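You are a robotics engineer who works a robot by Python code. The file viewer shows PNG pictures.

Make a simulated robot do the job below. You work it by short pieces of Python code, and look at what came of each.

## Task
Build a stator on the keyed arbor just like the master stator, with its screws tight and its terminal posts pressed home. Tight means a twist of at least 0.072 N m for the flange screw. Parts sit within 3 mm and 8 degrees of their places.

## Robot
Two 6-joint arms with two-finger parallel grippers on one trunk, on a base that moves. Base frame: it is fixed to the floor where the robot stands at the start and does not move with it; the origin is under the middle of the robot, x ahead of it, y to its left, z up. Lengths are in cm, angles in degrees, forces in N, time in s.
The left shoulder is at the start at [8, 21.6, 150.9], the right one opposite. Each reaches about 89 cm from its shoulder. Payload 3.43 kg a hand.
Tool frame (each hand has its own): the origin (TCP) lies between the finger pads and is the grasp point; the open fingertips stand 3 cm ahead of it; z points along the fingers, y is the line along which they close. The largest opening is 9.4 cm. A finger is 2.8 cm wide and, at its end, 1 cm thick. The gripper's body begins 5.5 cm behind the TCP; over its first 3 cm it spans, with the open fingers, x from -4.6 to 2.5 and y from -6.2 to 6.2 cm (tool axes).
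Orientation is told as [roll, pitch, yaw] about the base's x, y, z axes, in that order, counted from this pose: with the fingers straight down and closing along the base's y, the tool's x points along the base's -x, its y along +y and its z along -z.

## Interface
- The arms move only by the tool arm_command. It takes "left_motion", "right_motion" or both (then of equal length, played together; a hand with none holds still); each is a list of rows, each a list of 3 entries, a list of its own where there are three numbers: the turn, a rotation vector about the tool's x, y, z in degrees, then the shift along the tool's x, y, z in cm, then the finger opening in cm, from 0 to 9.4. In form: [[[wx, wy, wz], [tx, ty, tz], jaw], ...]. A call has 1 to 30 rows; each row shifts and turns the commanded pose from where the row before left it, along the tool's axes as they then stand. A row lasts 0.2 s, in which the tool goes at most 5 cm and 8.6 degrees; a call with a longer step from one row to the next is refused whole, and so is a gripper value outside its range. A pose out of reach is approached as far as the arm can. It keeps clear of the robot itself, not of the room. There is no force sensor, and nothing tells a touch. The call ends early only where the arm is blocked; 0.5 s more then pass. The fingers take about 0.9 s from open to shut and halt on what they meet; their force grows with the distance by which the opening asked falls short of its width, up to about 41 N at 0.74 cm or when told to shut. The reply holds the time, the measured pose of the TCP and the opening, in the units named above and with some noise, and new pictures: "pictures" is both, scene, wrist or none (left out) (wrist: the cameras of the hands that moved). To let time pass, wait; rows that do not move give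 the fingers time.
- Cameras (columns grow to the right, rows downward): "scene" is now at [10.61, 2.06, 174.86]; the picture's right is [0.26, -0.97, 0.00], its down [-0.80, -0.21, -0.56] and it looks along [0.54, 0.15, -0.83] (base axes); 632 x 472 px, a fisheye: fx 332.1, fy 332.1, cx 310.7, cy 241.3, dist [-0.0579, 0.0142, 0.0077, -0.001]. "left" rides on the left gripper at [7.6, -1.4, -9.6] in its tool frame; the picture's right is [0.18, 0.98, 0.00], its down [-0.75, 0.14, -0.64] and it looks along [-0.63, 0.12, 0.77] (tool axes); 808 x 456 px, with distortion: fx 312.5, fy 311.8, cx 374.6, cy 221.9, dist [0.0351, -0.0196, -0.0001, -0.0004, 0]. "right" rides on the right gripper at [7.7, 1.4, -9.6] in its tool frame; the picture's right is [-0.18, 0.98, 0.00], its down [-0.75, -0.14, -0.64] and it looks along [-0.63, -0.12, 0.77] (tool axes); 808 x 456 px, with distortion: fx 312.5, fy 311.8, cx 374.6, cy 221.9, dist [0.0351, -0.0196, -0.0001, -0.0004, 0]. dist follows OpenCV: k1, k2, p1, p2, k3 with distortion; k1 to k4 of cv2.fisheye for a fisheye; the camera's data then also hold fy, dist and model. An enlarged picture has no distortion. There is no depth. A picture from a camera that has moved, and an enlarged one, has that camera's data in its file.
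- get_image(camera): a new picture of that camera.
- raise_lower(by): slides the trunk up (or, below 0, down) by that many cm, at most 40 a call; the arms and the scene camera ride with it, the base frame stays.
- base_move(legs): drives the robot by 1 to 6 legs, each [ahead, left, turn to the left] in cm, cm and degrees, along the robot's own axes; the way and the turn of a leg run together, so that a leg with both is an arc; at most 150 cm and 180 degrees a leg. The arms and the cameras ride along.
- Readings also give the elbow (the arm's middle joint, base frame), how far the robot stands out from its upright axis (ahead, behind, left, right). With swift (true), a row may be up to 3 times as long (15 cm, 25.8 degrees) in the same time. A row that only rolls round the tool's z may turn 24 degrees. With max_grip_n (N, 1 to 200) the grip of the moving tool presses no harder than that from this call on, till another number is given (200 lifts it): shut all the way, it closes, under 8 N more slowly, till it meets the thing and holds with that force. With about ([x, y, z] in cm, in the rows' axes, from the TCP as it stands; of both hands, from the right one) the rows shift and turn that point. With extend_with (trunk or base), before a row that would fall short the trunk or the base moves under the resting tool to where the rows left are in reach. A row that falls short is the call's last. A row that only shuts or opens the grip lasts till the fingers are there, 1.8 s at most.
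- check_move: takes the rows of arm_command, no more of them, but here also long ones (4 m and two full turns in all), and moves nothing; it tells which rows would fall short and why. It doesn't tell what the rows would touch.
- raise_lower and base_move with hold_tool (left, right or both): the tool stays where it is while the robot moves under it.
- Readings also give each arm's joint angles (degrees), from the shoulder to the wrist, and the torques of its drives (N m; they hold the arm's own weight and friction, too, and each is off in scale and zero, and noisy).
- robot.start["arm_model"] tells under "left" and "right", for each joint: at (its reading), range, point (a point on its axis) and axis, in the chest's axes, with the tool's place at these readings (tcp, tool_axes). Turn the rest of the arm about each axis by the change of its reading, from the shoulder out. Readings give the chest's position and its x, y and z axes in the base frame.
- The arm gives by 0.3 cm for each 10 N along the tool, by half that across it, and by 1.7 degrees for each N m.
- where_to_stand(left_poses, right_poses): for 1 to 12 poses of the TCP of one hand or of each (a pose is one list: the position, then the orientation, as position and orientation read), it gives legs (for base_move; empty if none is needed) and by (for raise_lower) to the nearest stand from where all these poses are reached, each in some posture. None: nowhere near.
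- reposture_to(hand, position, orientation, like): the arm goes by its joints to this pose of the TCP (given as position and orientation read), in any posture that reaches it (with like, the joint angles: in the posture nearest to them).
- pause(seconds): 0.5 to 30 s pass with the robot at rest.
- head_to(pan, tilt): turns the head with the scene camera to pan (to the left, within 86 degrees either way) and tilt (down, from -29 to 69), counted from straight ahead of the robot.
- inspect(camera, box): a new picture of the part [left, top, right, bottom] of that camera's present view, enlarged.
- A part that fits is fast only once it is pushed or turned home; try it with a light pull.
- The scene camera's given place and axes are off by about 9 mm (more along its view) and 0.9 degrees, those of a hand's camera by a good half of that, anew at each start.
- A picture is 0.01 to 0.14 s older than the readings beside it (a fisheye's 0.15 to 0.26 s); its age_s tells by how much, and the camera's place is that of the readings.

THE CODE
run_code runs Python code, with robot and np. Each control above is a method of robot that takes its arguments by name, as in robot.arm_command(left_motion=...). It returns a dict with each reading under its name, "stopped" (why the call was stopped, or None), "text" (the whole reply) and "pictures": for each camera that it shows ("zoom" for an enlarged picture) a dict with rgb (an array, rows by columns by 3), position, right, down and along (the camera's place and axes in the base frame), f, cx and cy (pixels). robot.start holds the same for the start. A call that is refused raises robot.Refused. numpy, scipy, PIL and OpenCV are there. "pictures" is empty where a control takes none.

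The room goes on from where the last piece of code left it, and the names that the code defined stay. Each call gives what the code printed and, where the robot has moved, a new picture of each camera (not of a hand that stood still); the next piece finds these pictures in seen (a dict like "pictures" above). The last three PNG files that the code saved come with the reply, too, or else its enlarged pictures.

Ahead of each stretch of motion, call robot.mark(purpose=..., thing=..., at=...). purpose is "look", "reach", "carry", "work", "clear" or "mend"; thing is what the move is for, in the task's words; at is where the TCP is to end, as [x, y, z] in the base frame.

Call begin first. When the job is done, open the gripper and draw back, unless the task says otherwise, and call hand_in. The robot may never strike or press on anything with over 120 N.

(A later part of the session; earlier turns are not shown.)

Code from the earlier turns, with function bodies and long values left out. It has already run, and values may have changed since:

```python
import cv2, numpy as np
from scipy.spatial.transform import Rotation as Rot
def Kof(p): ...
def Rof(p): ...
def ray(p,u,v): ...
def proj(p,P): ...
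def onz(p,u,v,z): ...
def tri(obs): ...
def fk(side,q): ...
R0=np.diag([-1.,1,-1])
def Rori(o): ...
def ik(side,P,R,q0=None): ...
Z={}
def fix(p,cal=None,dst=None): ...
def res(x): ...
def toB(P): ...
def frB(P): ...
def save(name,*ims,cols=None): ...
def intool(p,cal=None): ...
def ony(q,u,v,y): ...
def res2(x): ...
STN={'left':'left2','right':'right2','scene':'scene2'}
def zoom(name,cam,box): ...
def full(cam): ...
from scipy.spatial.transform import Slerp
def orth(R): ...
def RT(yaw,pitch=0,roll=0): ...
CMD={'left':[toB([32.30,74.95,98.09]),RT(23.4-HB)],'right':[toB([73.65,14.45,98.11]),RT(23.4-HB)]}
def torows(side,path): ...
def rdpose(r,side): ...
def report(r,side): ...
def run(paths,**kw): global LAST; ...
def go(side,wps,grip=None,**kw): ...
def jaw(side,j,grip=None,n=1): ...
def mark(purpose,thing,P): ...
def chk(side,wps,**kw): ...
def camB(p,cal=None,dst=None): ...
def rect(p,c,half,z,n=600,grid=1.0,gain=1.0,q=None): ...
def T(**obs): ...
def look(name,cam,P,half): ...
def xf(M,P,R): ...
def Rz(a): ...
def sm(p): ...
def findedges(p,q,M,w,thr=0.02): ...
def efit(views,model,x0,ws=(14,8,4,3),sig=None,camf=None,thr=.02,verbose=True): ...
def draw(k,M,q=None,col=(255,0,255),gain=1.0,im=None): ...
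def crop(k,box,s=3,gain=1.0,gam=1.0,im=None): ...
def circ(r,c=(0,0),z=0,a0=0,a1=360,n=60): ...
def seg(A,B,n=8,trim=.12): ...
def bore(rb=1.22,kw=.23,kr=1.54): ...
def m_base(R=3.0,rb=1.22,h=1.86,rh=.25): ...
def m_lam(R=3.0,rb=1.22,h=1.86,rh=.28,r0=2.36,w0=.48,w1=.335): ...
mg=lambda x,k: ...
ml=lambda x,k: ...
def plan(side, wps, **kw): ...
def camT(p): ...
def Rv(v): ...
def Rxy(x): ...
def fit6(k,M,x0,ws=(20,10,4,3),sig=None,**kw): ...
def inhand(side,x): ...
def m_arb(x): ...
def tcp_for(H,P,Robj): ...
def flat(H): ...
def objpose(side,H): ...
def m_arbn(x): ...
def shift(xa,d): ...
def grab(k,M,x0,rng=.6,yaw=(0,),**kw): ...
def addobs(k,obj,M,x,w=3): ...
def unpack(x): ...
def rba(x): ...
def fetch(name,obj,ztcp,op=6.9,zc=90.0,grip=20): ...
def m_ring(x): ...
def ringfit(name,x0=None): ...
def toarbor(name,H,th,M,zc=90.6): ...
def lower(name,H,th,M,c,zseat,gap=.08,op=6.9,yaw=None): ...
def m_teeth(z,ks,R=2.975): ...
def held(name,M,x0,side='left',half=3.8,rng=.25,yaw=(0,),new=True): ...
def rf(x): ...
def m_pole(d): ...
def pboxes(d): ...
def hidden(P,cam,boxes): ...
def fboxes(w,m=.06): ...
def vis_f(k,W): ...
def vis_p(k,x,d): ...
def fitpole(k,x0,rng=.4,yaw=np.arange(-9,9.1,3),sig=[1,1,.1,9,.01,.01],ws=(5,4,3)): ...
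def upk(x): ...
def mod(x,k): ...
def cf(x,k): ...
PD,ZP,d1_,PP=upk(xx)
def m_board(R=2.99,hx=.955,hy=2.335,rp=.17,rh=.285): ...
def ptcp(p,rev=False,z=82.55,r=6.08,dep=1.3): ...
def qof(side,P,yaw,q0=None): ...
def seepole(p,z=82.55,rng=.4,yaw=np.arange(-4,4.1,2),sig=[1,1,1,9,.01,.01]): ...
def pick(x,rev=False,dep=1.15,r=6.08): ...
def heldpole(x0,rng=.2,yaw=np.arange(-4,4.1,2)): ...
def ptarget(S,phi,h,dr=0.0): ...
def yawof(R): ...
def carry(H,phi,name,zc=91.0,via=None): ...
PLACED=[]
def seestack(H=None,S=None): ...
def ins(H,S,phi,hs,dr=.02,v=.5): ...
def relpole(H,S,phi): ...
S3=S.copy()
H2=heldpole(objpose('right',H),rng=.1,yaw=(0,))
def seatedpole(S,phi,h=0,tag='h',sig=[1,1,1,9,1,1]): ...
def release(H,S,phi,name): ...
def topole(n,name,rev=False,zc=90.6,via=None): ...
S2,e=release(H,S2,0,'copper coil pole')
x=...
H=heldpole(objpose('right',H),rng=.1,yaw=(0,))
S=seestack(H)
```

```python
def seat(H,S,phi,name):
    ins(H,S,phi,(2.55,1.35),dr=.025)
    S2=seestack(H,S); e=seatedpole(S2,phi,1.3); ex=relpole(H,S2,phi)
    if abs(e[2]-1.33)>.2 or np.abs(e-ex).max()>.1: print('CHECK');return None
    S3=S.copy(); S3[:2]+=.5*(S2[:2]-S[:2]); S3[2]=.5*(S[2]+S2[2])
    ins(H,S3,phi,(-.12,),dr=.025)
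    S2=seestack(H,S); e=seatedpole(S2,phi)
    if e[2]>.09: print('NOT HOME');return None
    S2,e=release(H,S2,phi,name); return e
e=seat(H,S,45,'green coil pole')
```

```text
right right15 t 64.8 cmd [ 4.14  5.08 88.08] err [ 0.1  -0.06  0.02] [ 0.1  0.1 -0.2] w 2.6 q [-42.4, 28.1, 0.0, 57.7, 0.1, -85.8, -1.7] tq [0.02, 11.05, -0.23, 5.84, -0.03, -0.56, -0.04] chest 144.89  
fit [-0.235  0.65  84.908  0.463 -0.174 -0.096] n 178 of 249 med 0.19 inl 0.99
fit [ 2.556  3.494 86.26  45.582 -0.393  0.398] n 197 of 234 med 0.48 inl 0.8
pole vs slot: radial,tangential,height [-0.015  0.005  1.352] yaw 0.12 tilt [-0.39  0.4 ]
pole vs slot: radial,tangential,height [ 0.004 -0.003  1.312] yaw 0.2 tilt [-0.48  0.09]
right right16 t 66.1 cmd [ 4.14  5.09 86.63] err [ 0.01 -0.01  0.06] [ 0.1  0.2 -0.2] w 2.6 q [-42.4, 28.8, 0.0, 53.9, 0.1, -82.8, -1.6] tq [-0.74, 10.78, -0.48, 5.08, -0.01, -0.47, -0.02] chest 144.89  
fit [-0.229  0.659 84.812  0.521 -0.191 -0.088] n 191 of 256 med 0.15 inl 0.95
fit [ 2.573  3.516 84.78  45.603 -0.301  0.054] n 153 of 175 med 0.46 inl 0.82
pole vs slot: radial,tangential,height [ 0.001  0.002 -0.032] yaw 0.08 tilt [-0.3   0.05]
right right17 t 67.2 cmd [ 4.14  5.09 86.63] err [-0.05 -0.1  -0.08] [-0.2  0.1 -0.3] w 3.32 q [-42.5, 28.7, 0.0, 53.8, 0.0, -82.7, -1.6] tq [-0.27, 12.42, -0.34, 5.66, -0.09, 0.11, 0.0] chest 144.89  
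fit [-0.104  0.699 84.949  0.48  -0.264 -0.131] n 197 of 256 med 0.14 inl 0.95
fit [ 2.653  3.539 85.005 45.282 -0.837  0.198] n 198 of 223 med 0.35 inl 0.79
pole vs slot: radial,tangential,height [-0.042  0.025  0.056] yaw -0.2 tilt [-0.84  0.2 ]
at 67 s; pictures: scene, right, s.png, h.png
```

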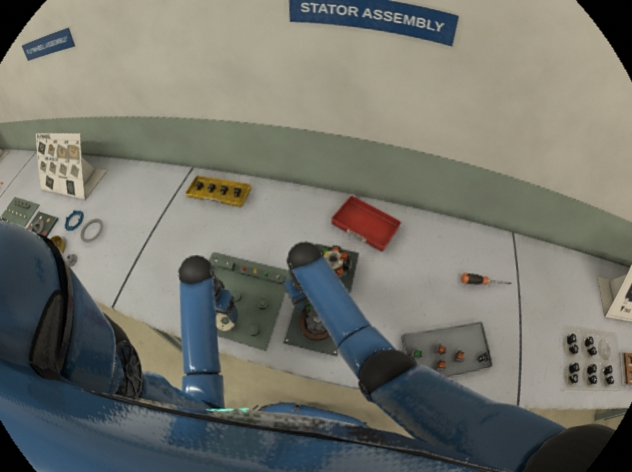

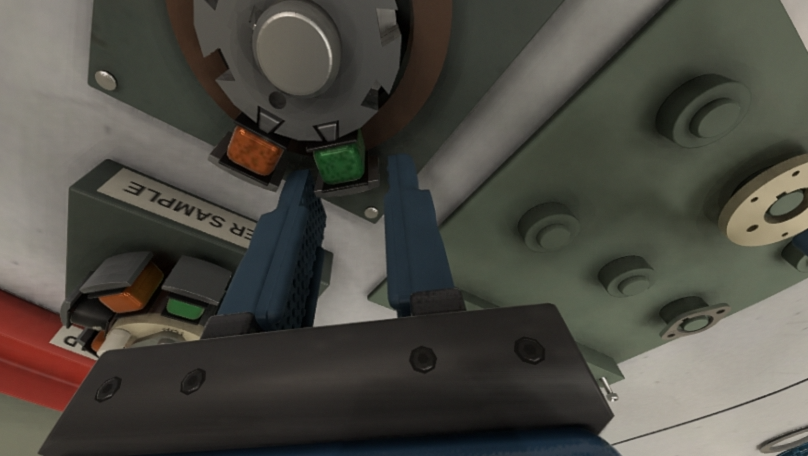

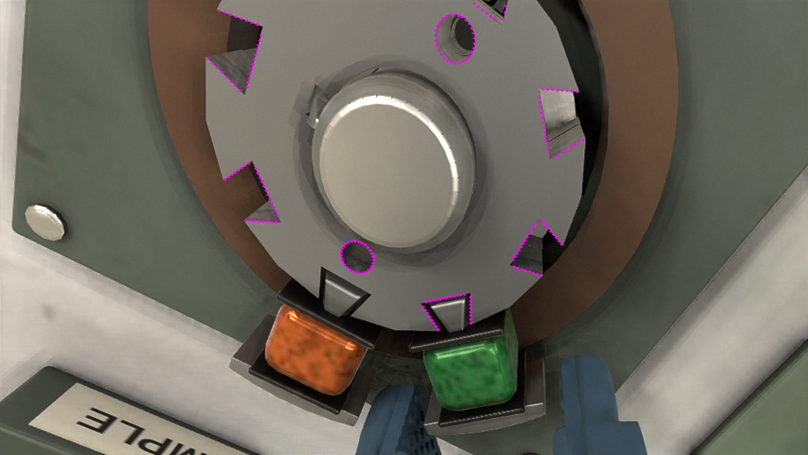

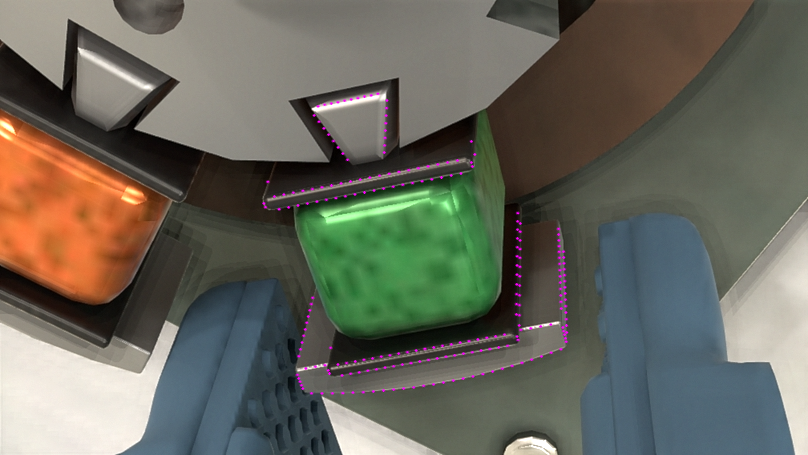

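```python
STK=np.array([-.22,.65,84.89,.5])
def okfit(x,p): return np.linalg.norm(x[:2]-p[:2])<.4 and abs(x[2]-82.55)<.3 and abs((x[3]-p[2]+180)%360-180)<3
def bring(n,phi,name,rev=False,via1=None,via2=None):
    global x,H,S
    x=topole(n,name,rev,via=via1)
    if not okfit(x,PP[n]): print('CHECK tray fit');return False
    H=pick(x,rev)
    if abs(LAST['right_width']-2.6)>.08: print('CHECK grip');return False
    carry(H,phi,name,via=via2)
    H=heldpole(objpose('right',H),rng=.1,yaw=(0,)); S=seestack(H); relpole(H,S,phi); return True
bring('C',90,'copper coil pole')
```

```text
right right18 t 70.8 cmd [  0.36 -33.52  87.  ] err [ 0.11 -0.07  0.19] [ 0.1 -0.1 -0.2] w 3.49 q [6.2, -1.4, 0.0, 96.6, 0.1, -95.0, -82.0] tq [-0.25, 6.01, -0.47, 5.71, -0.1, -0.07, 0.03] chest 144.89  
fit [ -0.303 -35.368  82.35   75.72   -0.      0.   ] n 253 of 313 med 0.57 inl 0.66
right right19 t 72.1 cmd [  0.21 -33.35  84.2 ] err [ 0.03 -0.13  0.09] [ 0.1 -0.1 -0.2] w 3.49 q [6.0, -1.3, 0.0, 91.2, 0.1, -89.7, -81.8] tq [-0.05, 5.3, -0.2, 5.99, -0.1, 0.16, -0.02] chest 144.89  
right right20 t 73.0 cmd [  0.21 -33.35  84.2 ] err [-0.01 -0.13  0.04] [ 0.  -0.2 -0.2] w 2.63 q [6.1, -1.4, 0.0, 91.2, 0.1, -89.6, -81.8] tq [-0.24, 5.98, -0.4, 5.89, -0.14, 0.02, 0.01] chest 144.89  
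fit [ -0.255 -35.292  82.546  76.172  -0.537   0.094] n 200 of 257 med 0.44 inl 0.79
in hand [ 1.995 -0.028  1.654] [-0.039  0.544  0.452]
right right21 t 76.4 cmd [-0.28  6.64 89.39] err [-0.01 -0.14  0.09] [-0.1  0.  -0.1] w 2.63 q [-47.1, 23.4, 0.0, 67.7, 0.0, -91.1, -42.9] tq [-0.11, 11.1, -0.39, 6.44, -0.17, 0.01, -0.01] chest 144.89  
fit [-0.258  4.649 87.741 90.454 -0.79   0.01 ] n 227 of 257 med 0.4 inl 0.84
in hand [ 1.995 -0.025  1.653] [0.014 0.79  0.405]
fit [-0.22   0.791 84.814  0.552 -0.088 -0.077] n 170 of 224 med 0.16 inl 0.99
pole vs slot: radial,tangential,height [-0.142  0.001  2.927] yaw -0.1 tilt [-0.79  0.01]
at 76 s; pictures: scene, right, p.png, h.png, s.png
```

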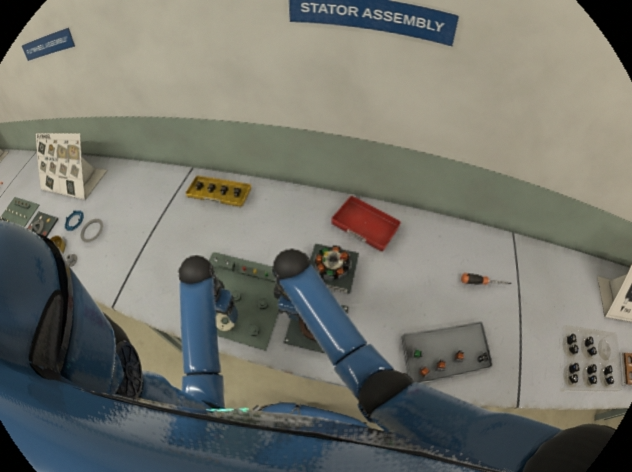

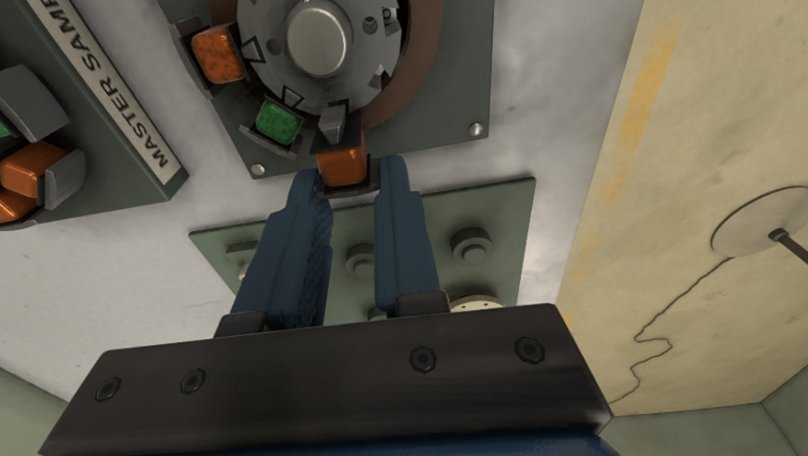

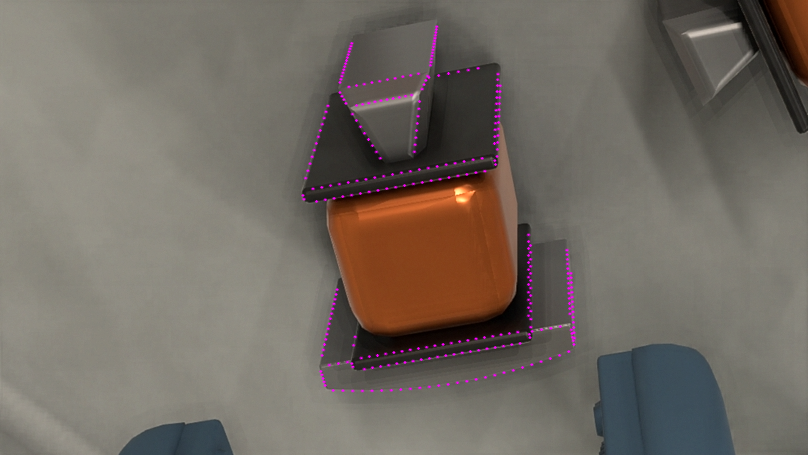

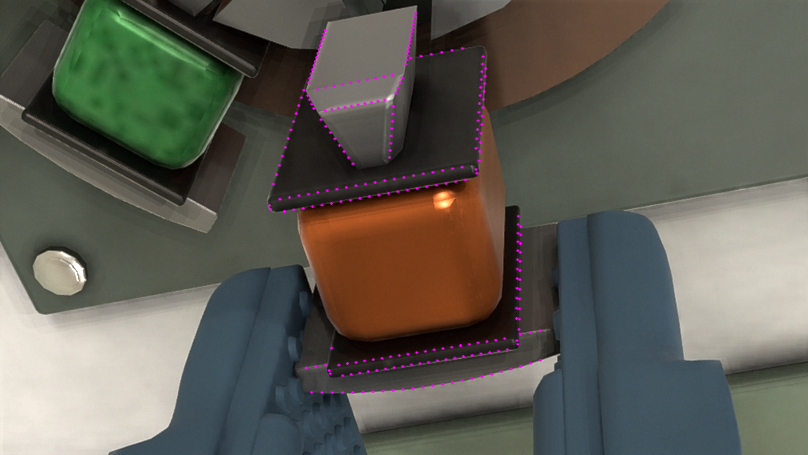

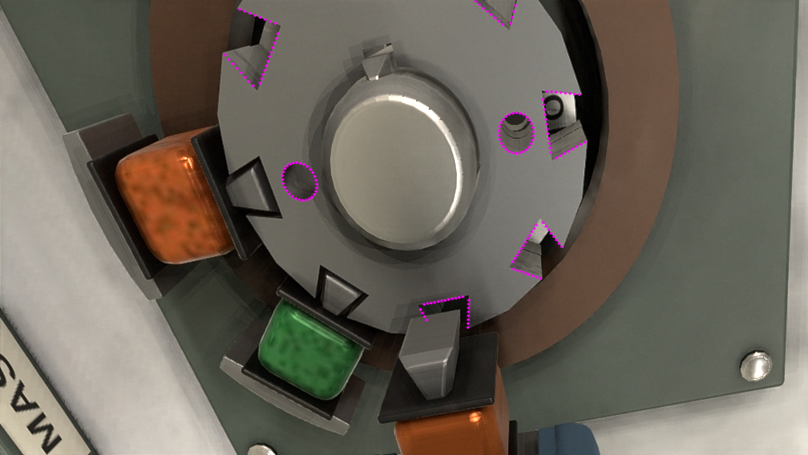

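```python
def release(H,S,phi,name):
    mark('clear',name,CMD['right'][0]+[0,0,4]); jaw('right',3.05)
    S2=seestack(H,S); e=seatedpole(S2,phi); PLACED.append(phi); return S2,e
S_=S.copy(); S_[1]-=.02
e=seat(H,S_,90,'copper coil pole')
```

```text
right right22 t 78.0 cmd [-0.29  6.79 87.82] err [ 0.13 -0.02 -0.06] [-0.1  0.1 -0.2] w 2.63 q [-47.3, 24.2, 0.0, 63.5, 0.0, -87.7, -42.8] tq [0.2, 11.9, -0.4, 6.34, -0.1, 0.14, -0.03] chest 144.89  
fit [-0.261  0.734 84.915  0.334 -0.164 -0.148] n 163 of 221 med 0.15 inl 0.99
fit [-0.257  4.796 86.162 90.479 -0.713 -0.188] n 209 of 231 med 0.34 inl 0.84
pole vs slot: radial,tangential,height [ 0.062 -0.028  1.246] yaw 0.15 tilt [-0.71 -0.19]
pole vs slot: radial,tangential,height [ 0.062 -0.026  1.249] yaw 0.22 tilt [-0.79  0.01]
right right23 t 79.5 cmd [-0.31  6.77 86.4 ] err [ 0.06 -0.07  0.19] [-0.2  0.1 -0.3] w 2.63 q [-47.2, 24.7, 0.0, 60.3, 0.0, -85.1, -42.8] tq [-0.18, 10.24, -0.55, 5.13, -0.18, 0.63, 0.0] chest 144.89  
fit [-0.269  0.764 84.771 -0.146 -0.165 -0.151] n 174 of 228 med 0.15 inl 0.99
fit [-0.271  4.797 84.708 90.57  -0.453 -0.163] n 143 of 173 med 0.33 inl 0.87
pole vs slot: radial,tangential,height [ 0.034  0.013 -0.063] yaw 0.72 tilt [-0.45 -0.16]
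right right24 t 80.5 cmd [-0.31  6.77 86.4 ] err [-0.01 -0.   -0.04] [-0.1 -0.   0.2] w 3.0 q [-47.3, 24.7, 0.0, 60.1, -0.1, -84.9, -43.3] tq [0.0, 10.77, -0.23, 6.24, -0.09, 0.02, -0.07] chest 144.88  
fit [-0.336  0.753 84.901 -0.817 -0.204 -0.196] n 172 of 228 med 0.12 inl 0.99
fit [-0.329  4.726 84.925 90.355 -0.839 -0.447] n 193 of 224 med 0.33 inl 0.88
pole vs slot: radial,tangential,height [-0.028  0.049  0.023] yaw 1.17 tilt [-0.84 -0.45]
at 80 s; pictures: scene, right, s.png, h.png
```

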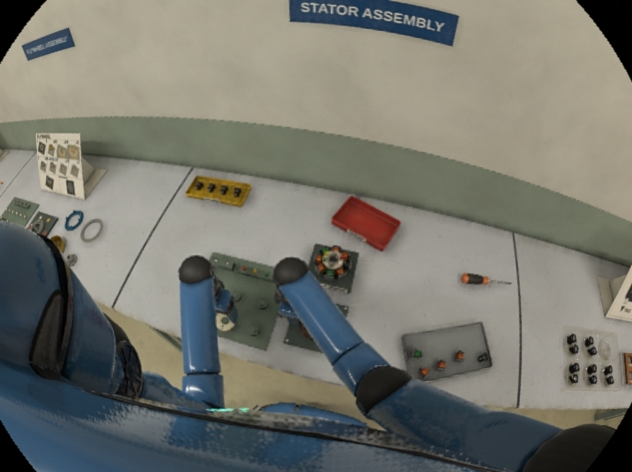

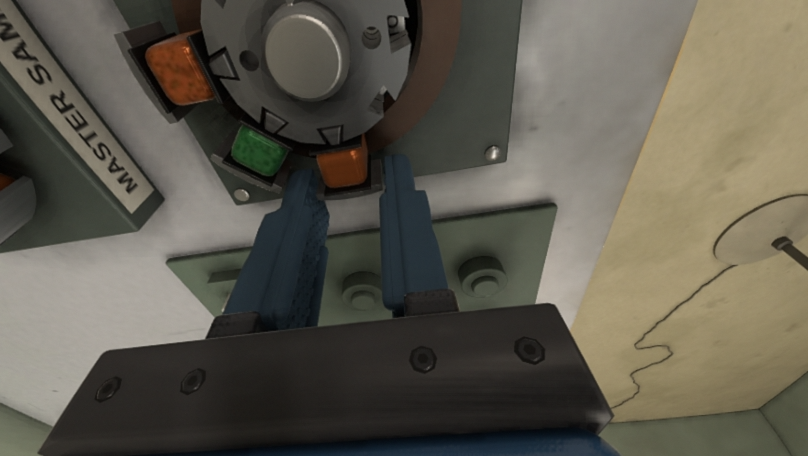

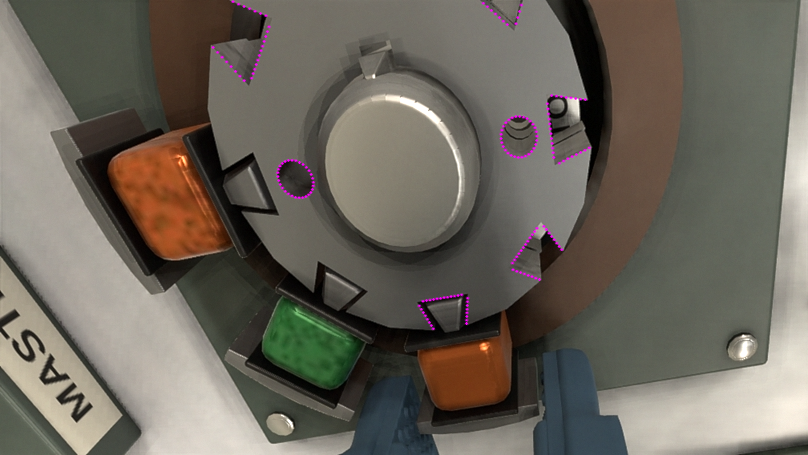

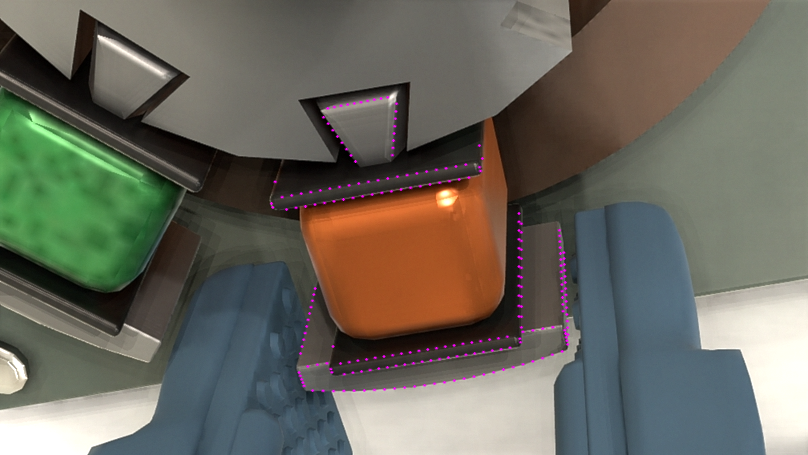

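```python
def topole(n,name,rev=False,zc=90.6,via=None):
    P,y=ptcp(PP[n],rev,dep=1.1,r=6.18); c=CMD['right'][0].copy(); R1=CMD['right'][1]; R=RT(y)
    mark('reach',name,P)
    o=np.r_[c[:2]-STK[:2],0]; o/=np.linalg.norm(o); c1=c+o*.45+[0,0,.6]
    mid=RT(via) if via is not None else Slerp([0,1],Rot.from_matrix([R1,R]))(.6).as_matrix()
    go('right',[(c1,R1),((c1[0],c1[1],zc),R1),((c[0]+(P[0]-c[0])*.6,c[1]+(P[1]-c[1])*.6,zc),mid,3.5),(P+[0,0,2.6],R)],blend=3,w=8.3)
    return seepole(PP[n])
def pick(x,rev=False,dep=1.08,r=6.18):
    P,y=ptcp([x[0],x[1],x[3]],rev,.5*(x[2]+82.58),r=r,dep=dep)
    go('right',[(P+[0,0,1.7],y),(P,y)],v=1.2,blend=.3)
    jaw('right',0,grip=35)
    return heldpole(x)
STK=np.array([-.25,.68,84.88,0])
bring('G1',180,'green coil pole')
```

```text
right right25 t 83.9 cmd [ -2.41 -26.35  87.05] err [ 0.13 -0.02  0.2 ] [-0.1 -0.1 -0.1] w 3.5 q [-6.1, -5.9, 0.0, 101.0, 0.0, -94.9, -78.8] tq [0.07, 4.98, -0.35, 5.83, -0.09, -0.06, -0.05] chest 144.89  
fit [ -2.781 -28.333  82.538  84.664  -0.     -0.   ] n 264 of 313 med 0.57 inl 0.71
right right26 t 85.2 cmd [ -2.58 -26.16  84.48] err [ 0.14 -0.05  0.01] [-0.1  0.  -0.2] w 3.5 q [-6.5, -5.7, 0.0, 96.2, 0.0, -90.3, -78.4] tq [-0.06, 4.76, -0.4, 6.3, -0.09, 0.15, 0.0] chest 144.89  
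right right27 t 86.2 cmd [ -2.58 -26.16  84.48] err [ 0.   -0.13  0.12] [-0.1  0.  -0.2] w 2.6 q [-6.5, -5.8, 0.0, 96.2, 0.0, -90.3, -78.4] tq [-0.28, 4.82, -0.31, 5.73, -0.12, 0.07, 0.01] chest 144.89  
fit [ -2.751 -28.331  82.594  85.261  -0.485  -0.226] n 211 of 260 med 0.33 inl 0.79
in hand [ 2.176 -0.031  1.884] [-0.267  0.463  0.598]
right right28 t 89.6 cmd [-6.43  0.67 89.61] err [ 0.01 -0.08  0.05] [ 0.1  0.3 -0.1] w 2.6 q [-47.6, 8.7, 0.0, 89.0, 0.2, -97.8, -132.1] tq [0.36, 7.9, -0.34, 6.6, -0.01, 0.2, 0.02] chest 144.89  
fit [ -4.258   0.686  87.71  179.773  -0.163  -0.484] n 219 of 261 med 0.43 inl 0.82
in hand [ 2.167 -0.037  1.904] [0.16  0.485 0.369]
fit [-0.345  0.738 84.882 -0.634  0.024 -0.044] n 152 of 196 med 0.16 inl 0.99
pole vs slot: radial,tangential,height [-0.087  0.095  2.828] yaw 0.41 tilt [-0.16 -0.48]
at 90 s; pictures: scene, right, p.png, h.png, s.png
```

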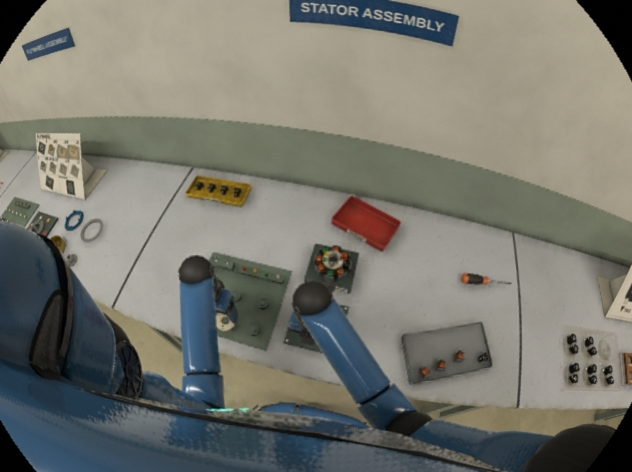

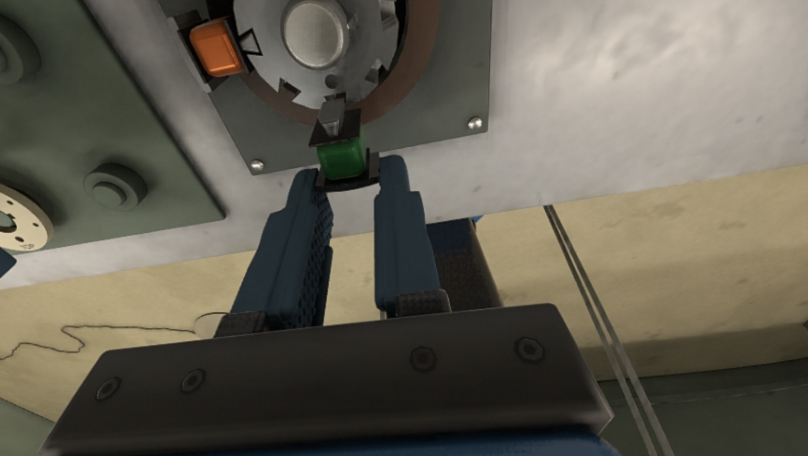

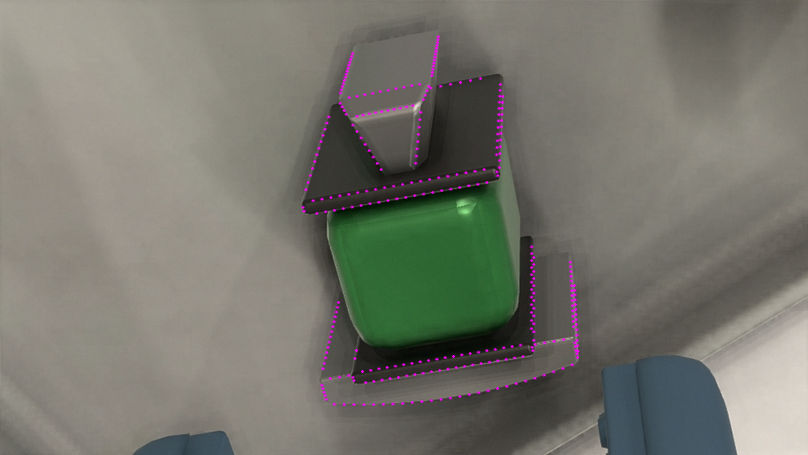

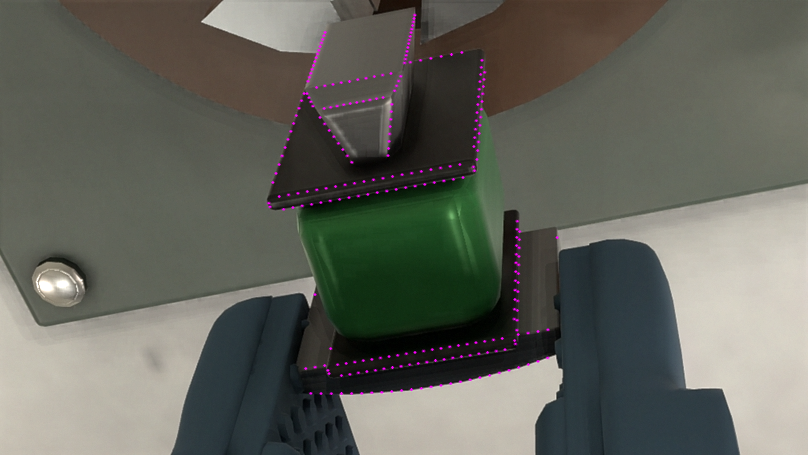

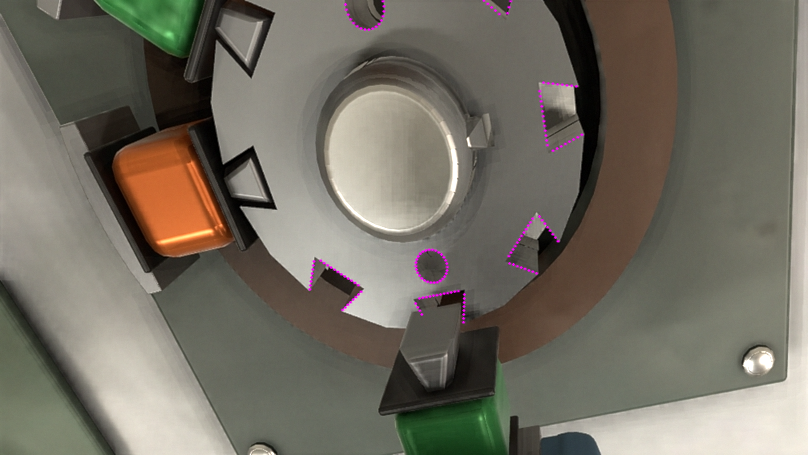

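```python
S_=S.copy(); S_[3]=-.3; S_[0]+=.02; S_[1]-=.01
e=seat(H,S_,180,'green coil pole')
```

```text
right right29 t 90.9 cmd [-6.52  0.74 88.14] err [-0.14 -0.06  0.49] [ 0.1 -0.2 -0. ] w 2.61 q [-47.9, 8.5, 0.0, 87.3, 0.0, -95.5, -131.6] tq [0.85, 6.37, -0.25, 3.9, -0.51, 0.88, 0.03] chest 144.87  
fit [-0.211  0.678 84.381 -0.66   0.054 -0.058] n 142 of 193 med 0.16 inl 0.99
fit [ -4.194   0.705  85.889 179.207   1.11    0.021] n 86 of 249 med 0.52 inl 0.69
pole vs slot: radial,tangential,height [-0.017  0.02   1.509] yaw -0.13 tilt [1.11 0.02]
pole vs slot: radial,tangential,height [ 0.139 -0.023  1.851] yaw 0.36 tilt [-0.16 -0.48]
CHECK
at 91 s; pictures: scene, right, s.png, h.png
```

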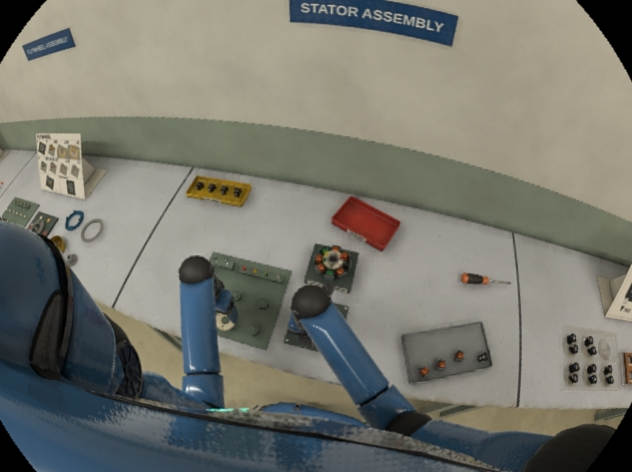

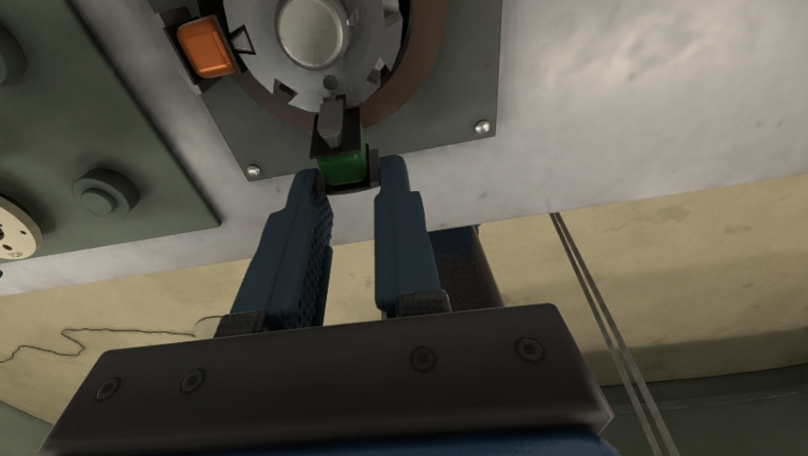

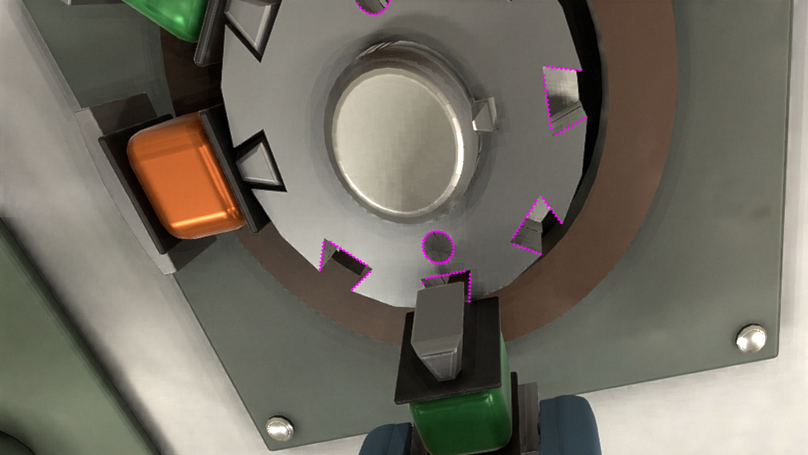

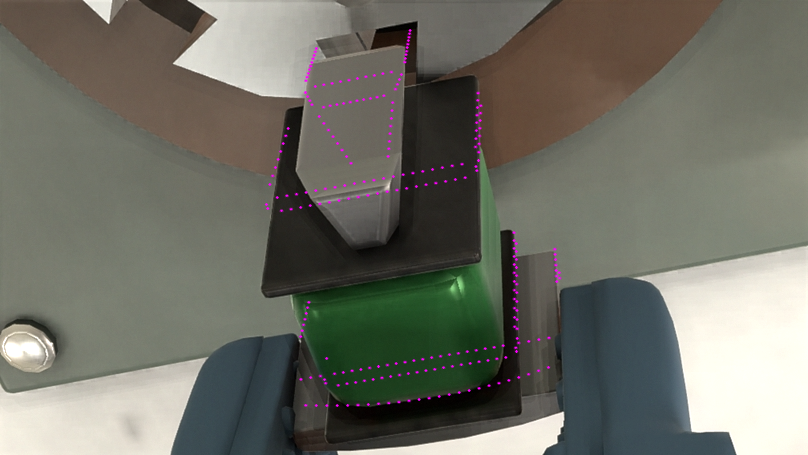

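```python
c=CMD['right'][0]; mark('mend','green coil pole',c+[0,0,1.7])
go('right',[(c+[0,0,1.7],)],v=1)
k=STN['right']+'h'; x0=objpose('right',H); look(k,'right',x0[:3]-[.3,0,.4],2.5)
def pitched(x0,a,piv=np.array([1.2,0,-.55])):
    R=Rxy(x0);R2=R@Rv([0,a,0]);P=x0[:3]+R@piv-R2@piv;yw=x0[3];t=np.degrees(Rot.from_matrix(R2@Rz(-yw)).as_rotvec());return np.r_[P,yw,t[:2]]
def score(k,x):
    M=m_pole(PD)[vis_p(k,x,PD)];ok,uv,nn=findedges(Z[k],camB(Z[k]),xf(M,x[:3],Rxy(x)),3);r=((proj(camB(Z[k]),xf(M,x[:3],Rxy(x))[:,:3])-uv)*nn).sum(1);return (ok&(abs(r)<1)).sum()
res_=[]
for a in range(8,30,3):
    xx_,W=fitpole(k,pitched(x0,a),rng=.3,yaw=(0,),sig=[1,1,1,9,9,9],ws=(10,7,5,4,3)); res_.append((score(k,xx_),xx_,W))
b=max(res_,key=lambda t:t[0]); print([r_[0] for r_ in res_]); save('h',draw(k,b[2],gain=1.4)); H=inhand('right',b[1]); print(H[0],np.degrees(Rot.from_matrix(R0@H[1]).as_rotvec()),b[1])
```

```text
right right30 t 92.0 cmd [-6.52  0.74 89.84] err [0.08 0.   0.12] [ 0.1  0.3 -0. ] w 2.6 q [-47.8, 8.8, 0.0, 89.4, 0.2, -98.2, -131.7] tq [-0.33, 8.43, -0.15, 6.12, -0.11, -0.01, -0.03] chest 144.87  
fit [ -4.538   0.732  88.242 179.187   0.085 -12.157] n 233 of 258 med 0.29 inl 0.88
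fit [ -4.534   0.73   88.248 179.179   0.041 -12.201] n 237 of 259 med 0.31 inl 0.88
fit [ -4.534   0.73   88.248 179.178   0.066 -12.195] n 237 of 260 med 0.3 inl 0.88
fit [ -4.611   0.741  88.357 178.893  -0.893 -16.327] n 173 of 261 med 0.68 inl 0.68
fit [ -4.715   0.744  88.214 179.275  -0.274 -18.481] n 175 of 262 med 0.82 inl 0.63
fit [ -4.787   0.78   88.302 178.985  -2.317 -23.441] n 162 of 262 med 0.77 inl 0.66
fit [ -4.841   0.778  88.282 178.988  -2.156 -25.708] n 153 of 258 med 0.76 inl 0.61
fit [ -4.917   0.785  88.25  178.824  -2.53  -29.602] n 131 of 247 med 0.75 inl 0.6
[np.int64(207), np.int64(207), np.int64(209), np.int64(116), np.int64(112), np.int64(106), np.int64(92), np.int64(75)]
[ 1.983 -0.016  1.589] [-0.225 12.193 -0.152] [ -4.534   0.73   88.248 179.178   0.066 -12.195]
at 92 s; pictures: scene, right, h.png
```

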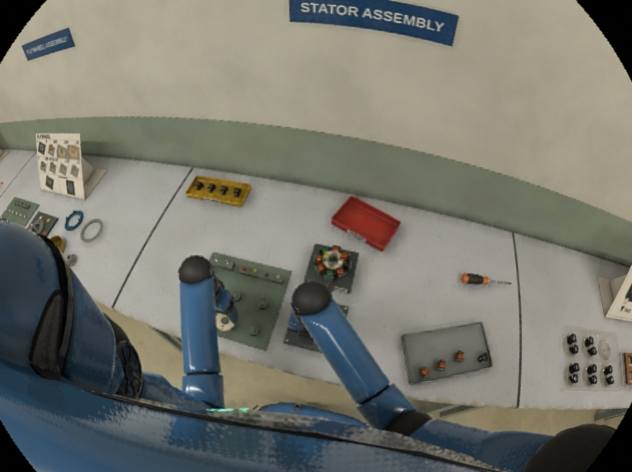

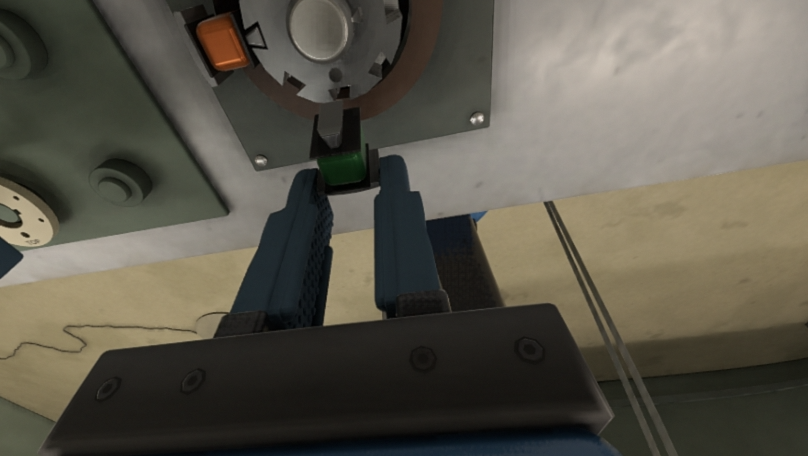

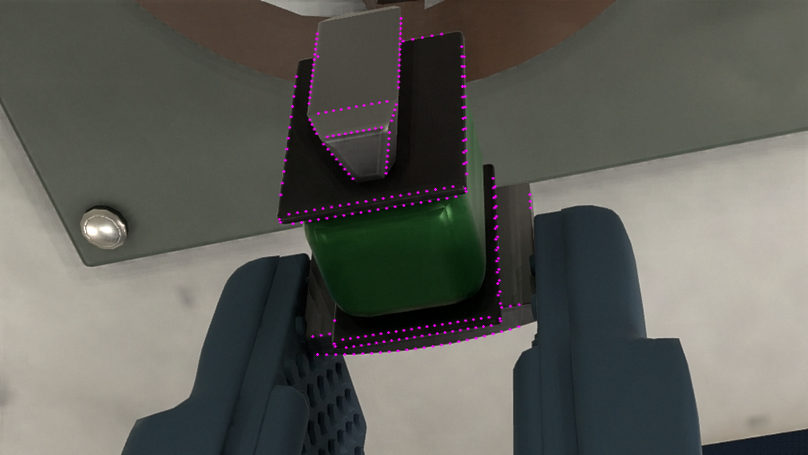

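```python
flat0=flat
def flat(H):
    v=np.degrees(Rot.from_matrix(R0@H[1]).as_rotvec())
    if np.degrees(np.arccos(-H[1][2,2]))>2: return H[0],H[1]@Rv([0,-.35,0])
    return flat0(H)
S_=np.array([-.31,.72,84.88,-.5])
P,R=tcp_for(flat(H),*ptarget(S_,180,2.7,.04)); print(P,qof('right',P,R,LAST['right_joint angles']),chk('right',[(P,R)]))
mark('mend','green coil pole',P)
go('right',[(P,R)],v=1,w=4)
H=heldpole(objpose('right',H),rng=.1,yaw=(0,)); S=seestack(H,S_); relpole(H,S,180)
```

```text
[-5.965  0.756 89.542] (array([ -43.,   14.,    0.,   80.,    8., -103., -135.]), np.float64(0.0)) every row is in reach
right right31 t 93.5 cmd [-5.96  0.76 89.54] err [ 0.17 -0.02 -0.07] [ 0.1 -0.  -0.1] w 2.6 q [-43.4, 14.3, 0.0, 80.6, 8.2, -103.5, -135.3] tq [-0.35, 9.02, -0.26, 6.48, -0.01, -0.1, 0.01] chest 144.88  
fit [ -4.348   0.758  87.582 179.442  -0.057  -0.303] n 205 of 259 med 0.38 inl 0.87
in hand [ 1.985 -0.019  1.586] [-0.177 12.147 -0.215]
fit [-0.451  0.675 84.823 -0.747  0.052 -0.046] n 145 of 195 med 0.15 inl 0.99
pole vs slot: radial,tangential,height [-0.102 -0.032  2.759] yaw 0.19 tilt [-0.06 -0.3 ]
at 93 s; pictures: scene, right, h.png, s.png
```

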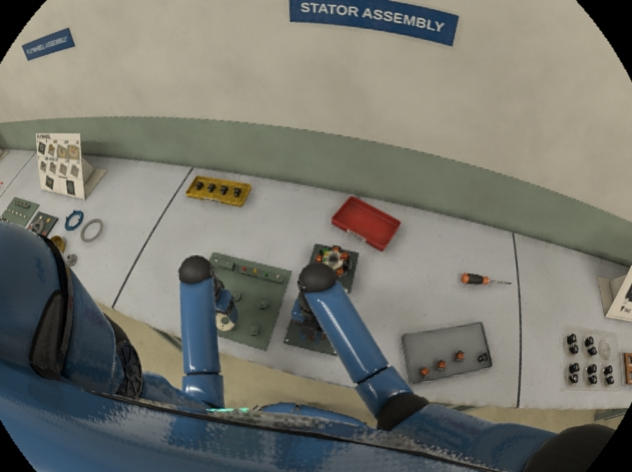

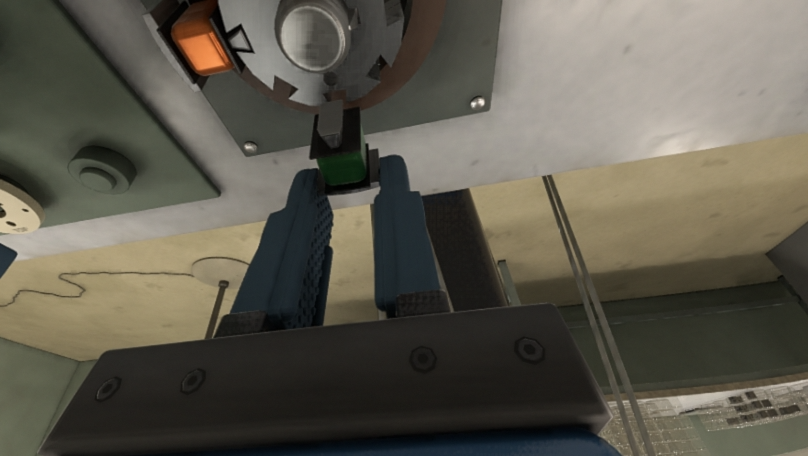

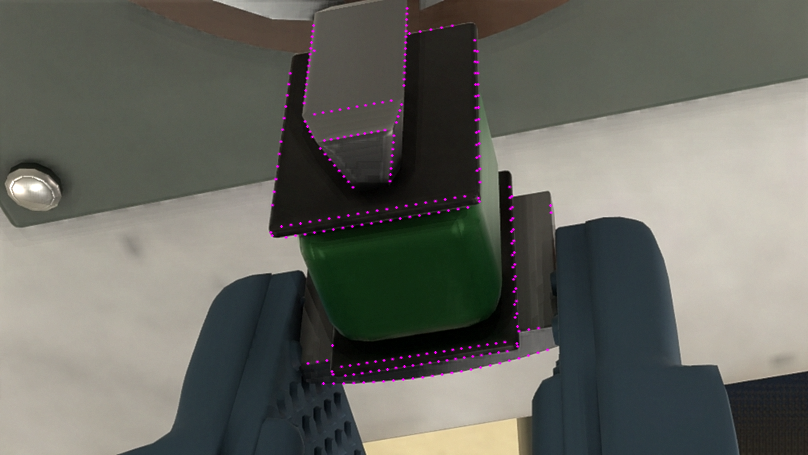

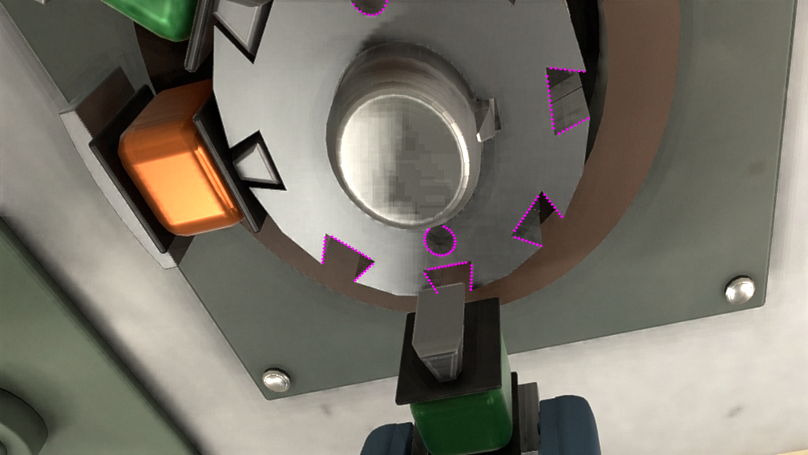

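```python
ins(H,S,180,(2.5,),dr=.03,v=.5)
S=seestack(H,S); e=relpole(H,S,180)
```

```text
right right32 t 94.3 cmd [-6.1   0.73 89.28] err [ 0.03 -0.07 -0.03] [0.1 0.  0.1] w 2.6 q [-43.5, 14.1, 0.0, 80.4, 8.1, -103.1, -135.2] tq [0.13, 9.36, -0.39, 6.0, 0.09, -0.1, -0.05] chest 144.88  
fit [-0.421  0.664 84.846 -0.927  0.11  -0.096] n 139 of 194 med 0.14 inl 0.98
pole vs slot: radial,tangential,height [0.06  0.003 2.477] yaw 0.18 tilt [-0.   -0.35]
at 94 s; pictures: scene, s.png
```

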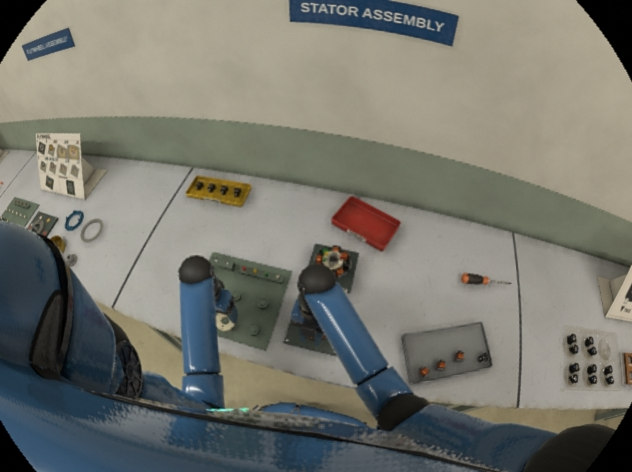

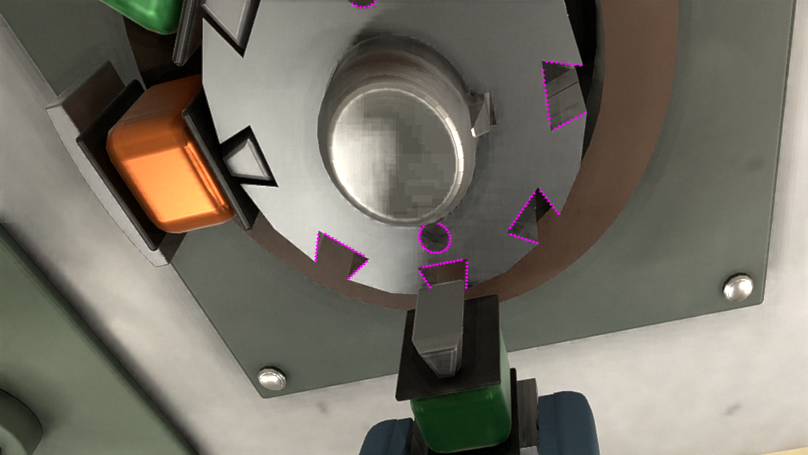

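```python
def seat2(H,S,phi,name,dr=.045):
    ins(H,S,phi,(1.7,),dr=dr,v=.3)
    S2=seestack(H,S); ex=relpole(H,S2,phi); e=seatedpole(S2,phi,1.7)
    if abs(e[2]-1.7)>.17 or np.abs(e-ex).max()>.1: print('CHECK');return None
    S3=S.copy(); S3[:2]+=.5*(S2[:2]-S[:2]); S3[2]=.5*(S[2]+S2[2])
    ins(H,S3,phi,(-.1,),dr=.025,v=.45)
    S2=seestack(H,S); e=seatedpole(S2,phi)
    if e[2]>.09: print('NOT HOME');return None
    S2,e=release(H,S2,phi,name); return e
mark('carry','green coil pole into its slot',CMD['right'][0]-[0,0,2.55])
e=seat2(H,S,180,'green coil pole',dr=.055)
```

```text
right right33 t 95.7 cmd [-6.09  0.74 88.5 ] err [ 0.08 -0.12 -0.03] [-0.   0.1 -0.1] w 2.6 q [-43.4, 14.0, 0.0, 79.1, 8.2, -101.7, -135.0] tq [-0.18, 9.32, -0.44, 5.94, 0.02, -0.19, 0.02] chest 144.88  
fit [-0.422  0.759 84.856  0.338  0.166 -0.147] n 142 of 188 med 0.17 inl 0.99
pole vs slot: radial,tangential,height [0.053 0.005 1.69 ] yaw -1.27 tilt [-0.01 -0.35]
fit [ -4.469   0.728  86.555 179.073  -0.082  -0.405] n 194 of 248 med 0.4 inl 0.85
pole vs slot: radial,tangential,height [0.047 0.007 1.699] yaw -1.26 tilt [-0.08 -0.41]
right right34 t 97.1 cmd [-6.06  0.78 86.71] err [-0.01 -0.12  0.16] [-0.   0.1 -0.2] w 2.6 q [-43.4, 14.4, 0.0, 75.5, 8.1, -98.5, -135.4] tq [-0.16, 9.39, -0.26, 5.72, -0.01, 0.0, -0.02] chest 144.88  
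fit [-0.464  0.733 84.751  0.269  0.172 -0.174] n 164 of 188 med 0.13 inl 0.99
fit [ -4.405   0.762  84.795 178.954   0.114  -0.515] n 149 of 188 med 0.3 inl 0.86
pole vs slot: radial,tangential,height [-0.059 -0.047  0.044] yaw -1.31 tilt [ 0.11 -0.52]
right right35 t 97.9 cmd [-6.06  0.78 86.71] err [ 0.   -0.11  0.12] [ 0.1 -0.2 -0.2] w 2.99 q [-43.4, 14.5, 0.0, 75.4, 8.1, -98.4, -135.4] tq [0.13, 9.31, -0.18, 5.79, 0.05, -0.23, -0.05] chest 144.88  
fit [-0.488  0.713 84.788  0.245  0.244 -0.206] n 167 of 188 med 0.12 inl 0.96
fit [ -4.44    0.748  84.808 178.938   0.263  -0.611] n 174 of 201 med 0.34 inl 0.82
pole vs slot: radial,tangential,height [-0.048 -0.052  0.02 ] yaw -1.31 tilt [ 0.26 -0.61]
at 98 s; pictures: scene, right, s.png, h.png
```

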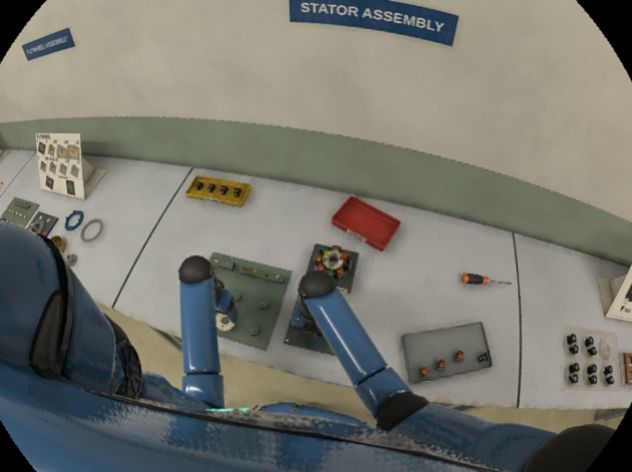

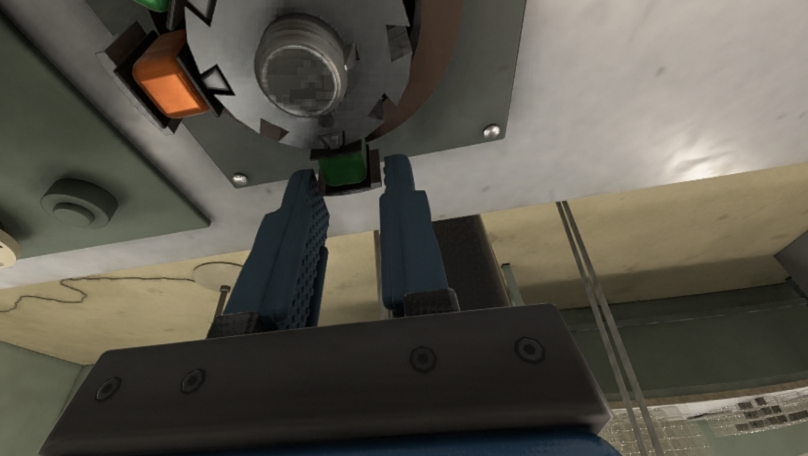

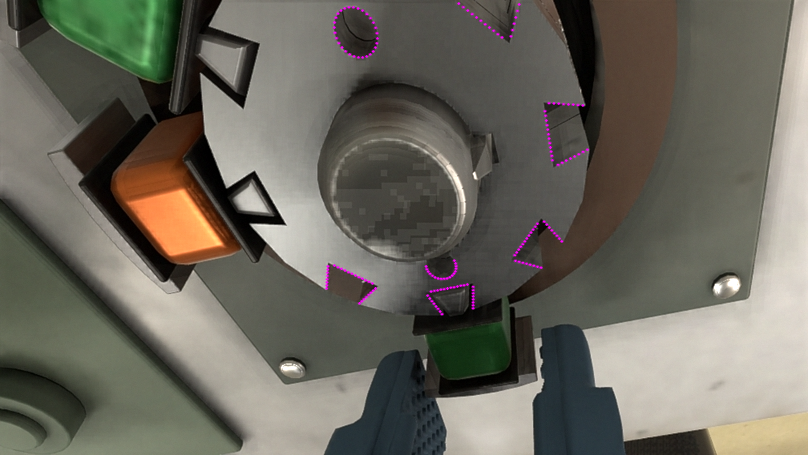

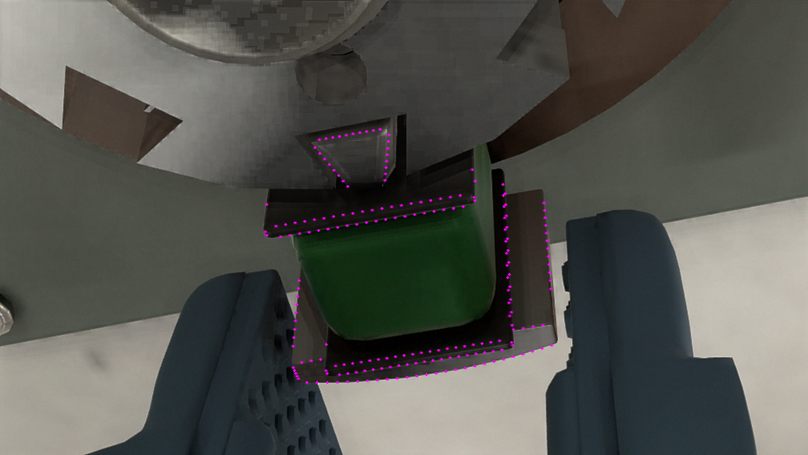

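```python
STK=np.array([-.3,.68,84.87,.3])
x=topole('D','copper coil pole',rev=True,via=70)
```

```text
right right36 t 103.3 cmd [ -3.4  -41.73  87.05] err [ 0.07 -0.15 -0.04] [ 0.2 -0.1 -0.1] w 3.51 q [21.5, -3.9, 0.0, 98.9, 0.2, -95.0, -24.2] tq [-0.42, 4.87, -0.29, 6.33, -0.11, 0.1, -0.04] chest 144.88  
fit [ -1.315 -41.414  82.632 182.867  -0.      0.001] n 201 of 253 med 0.51 inl 0.78
at 103 s; pictures: scene, right, p.png
```

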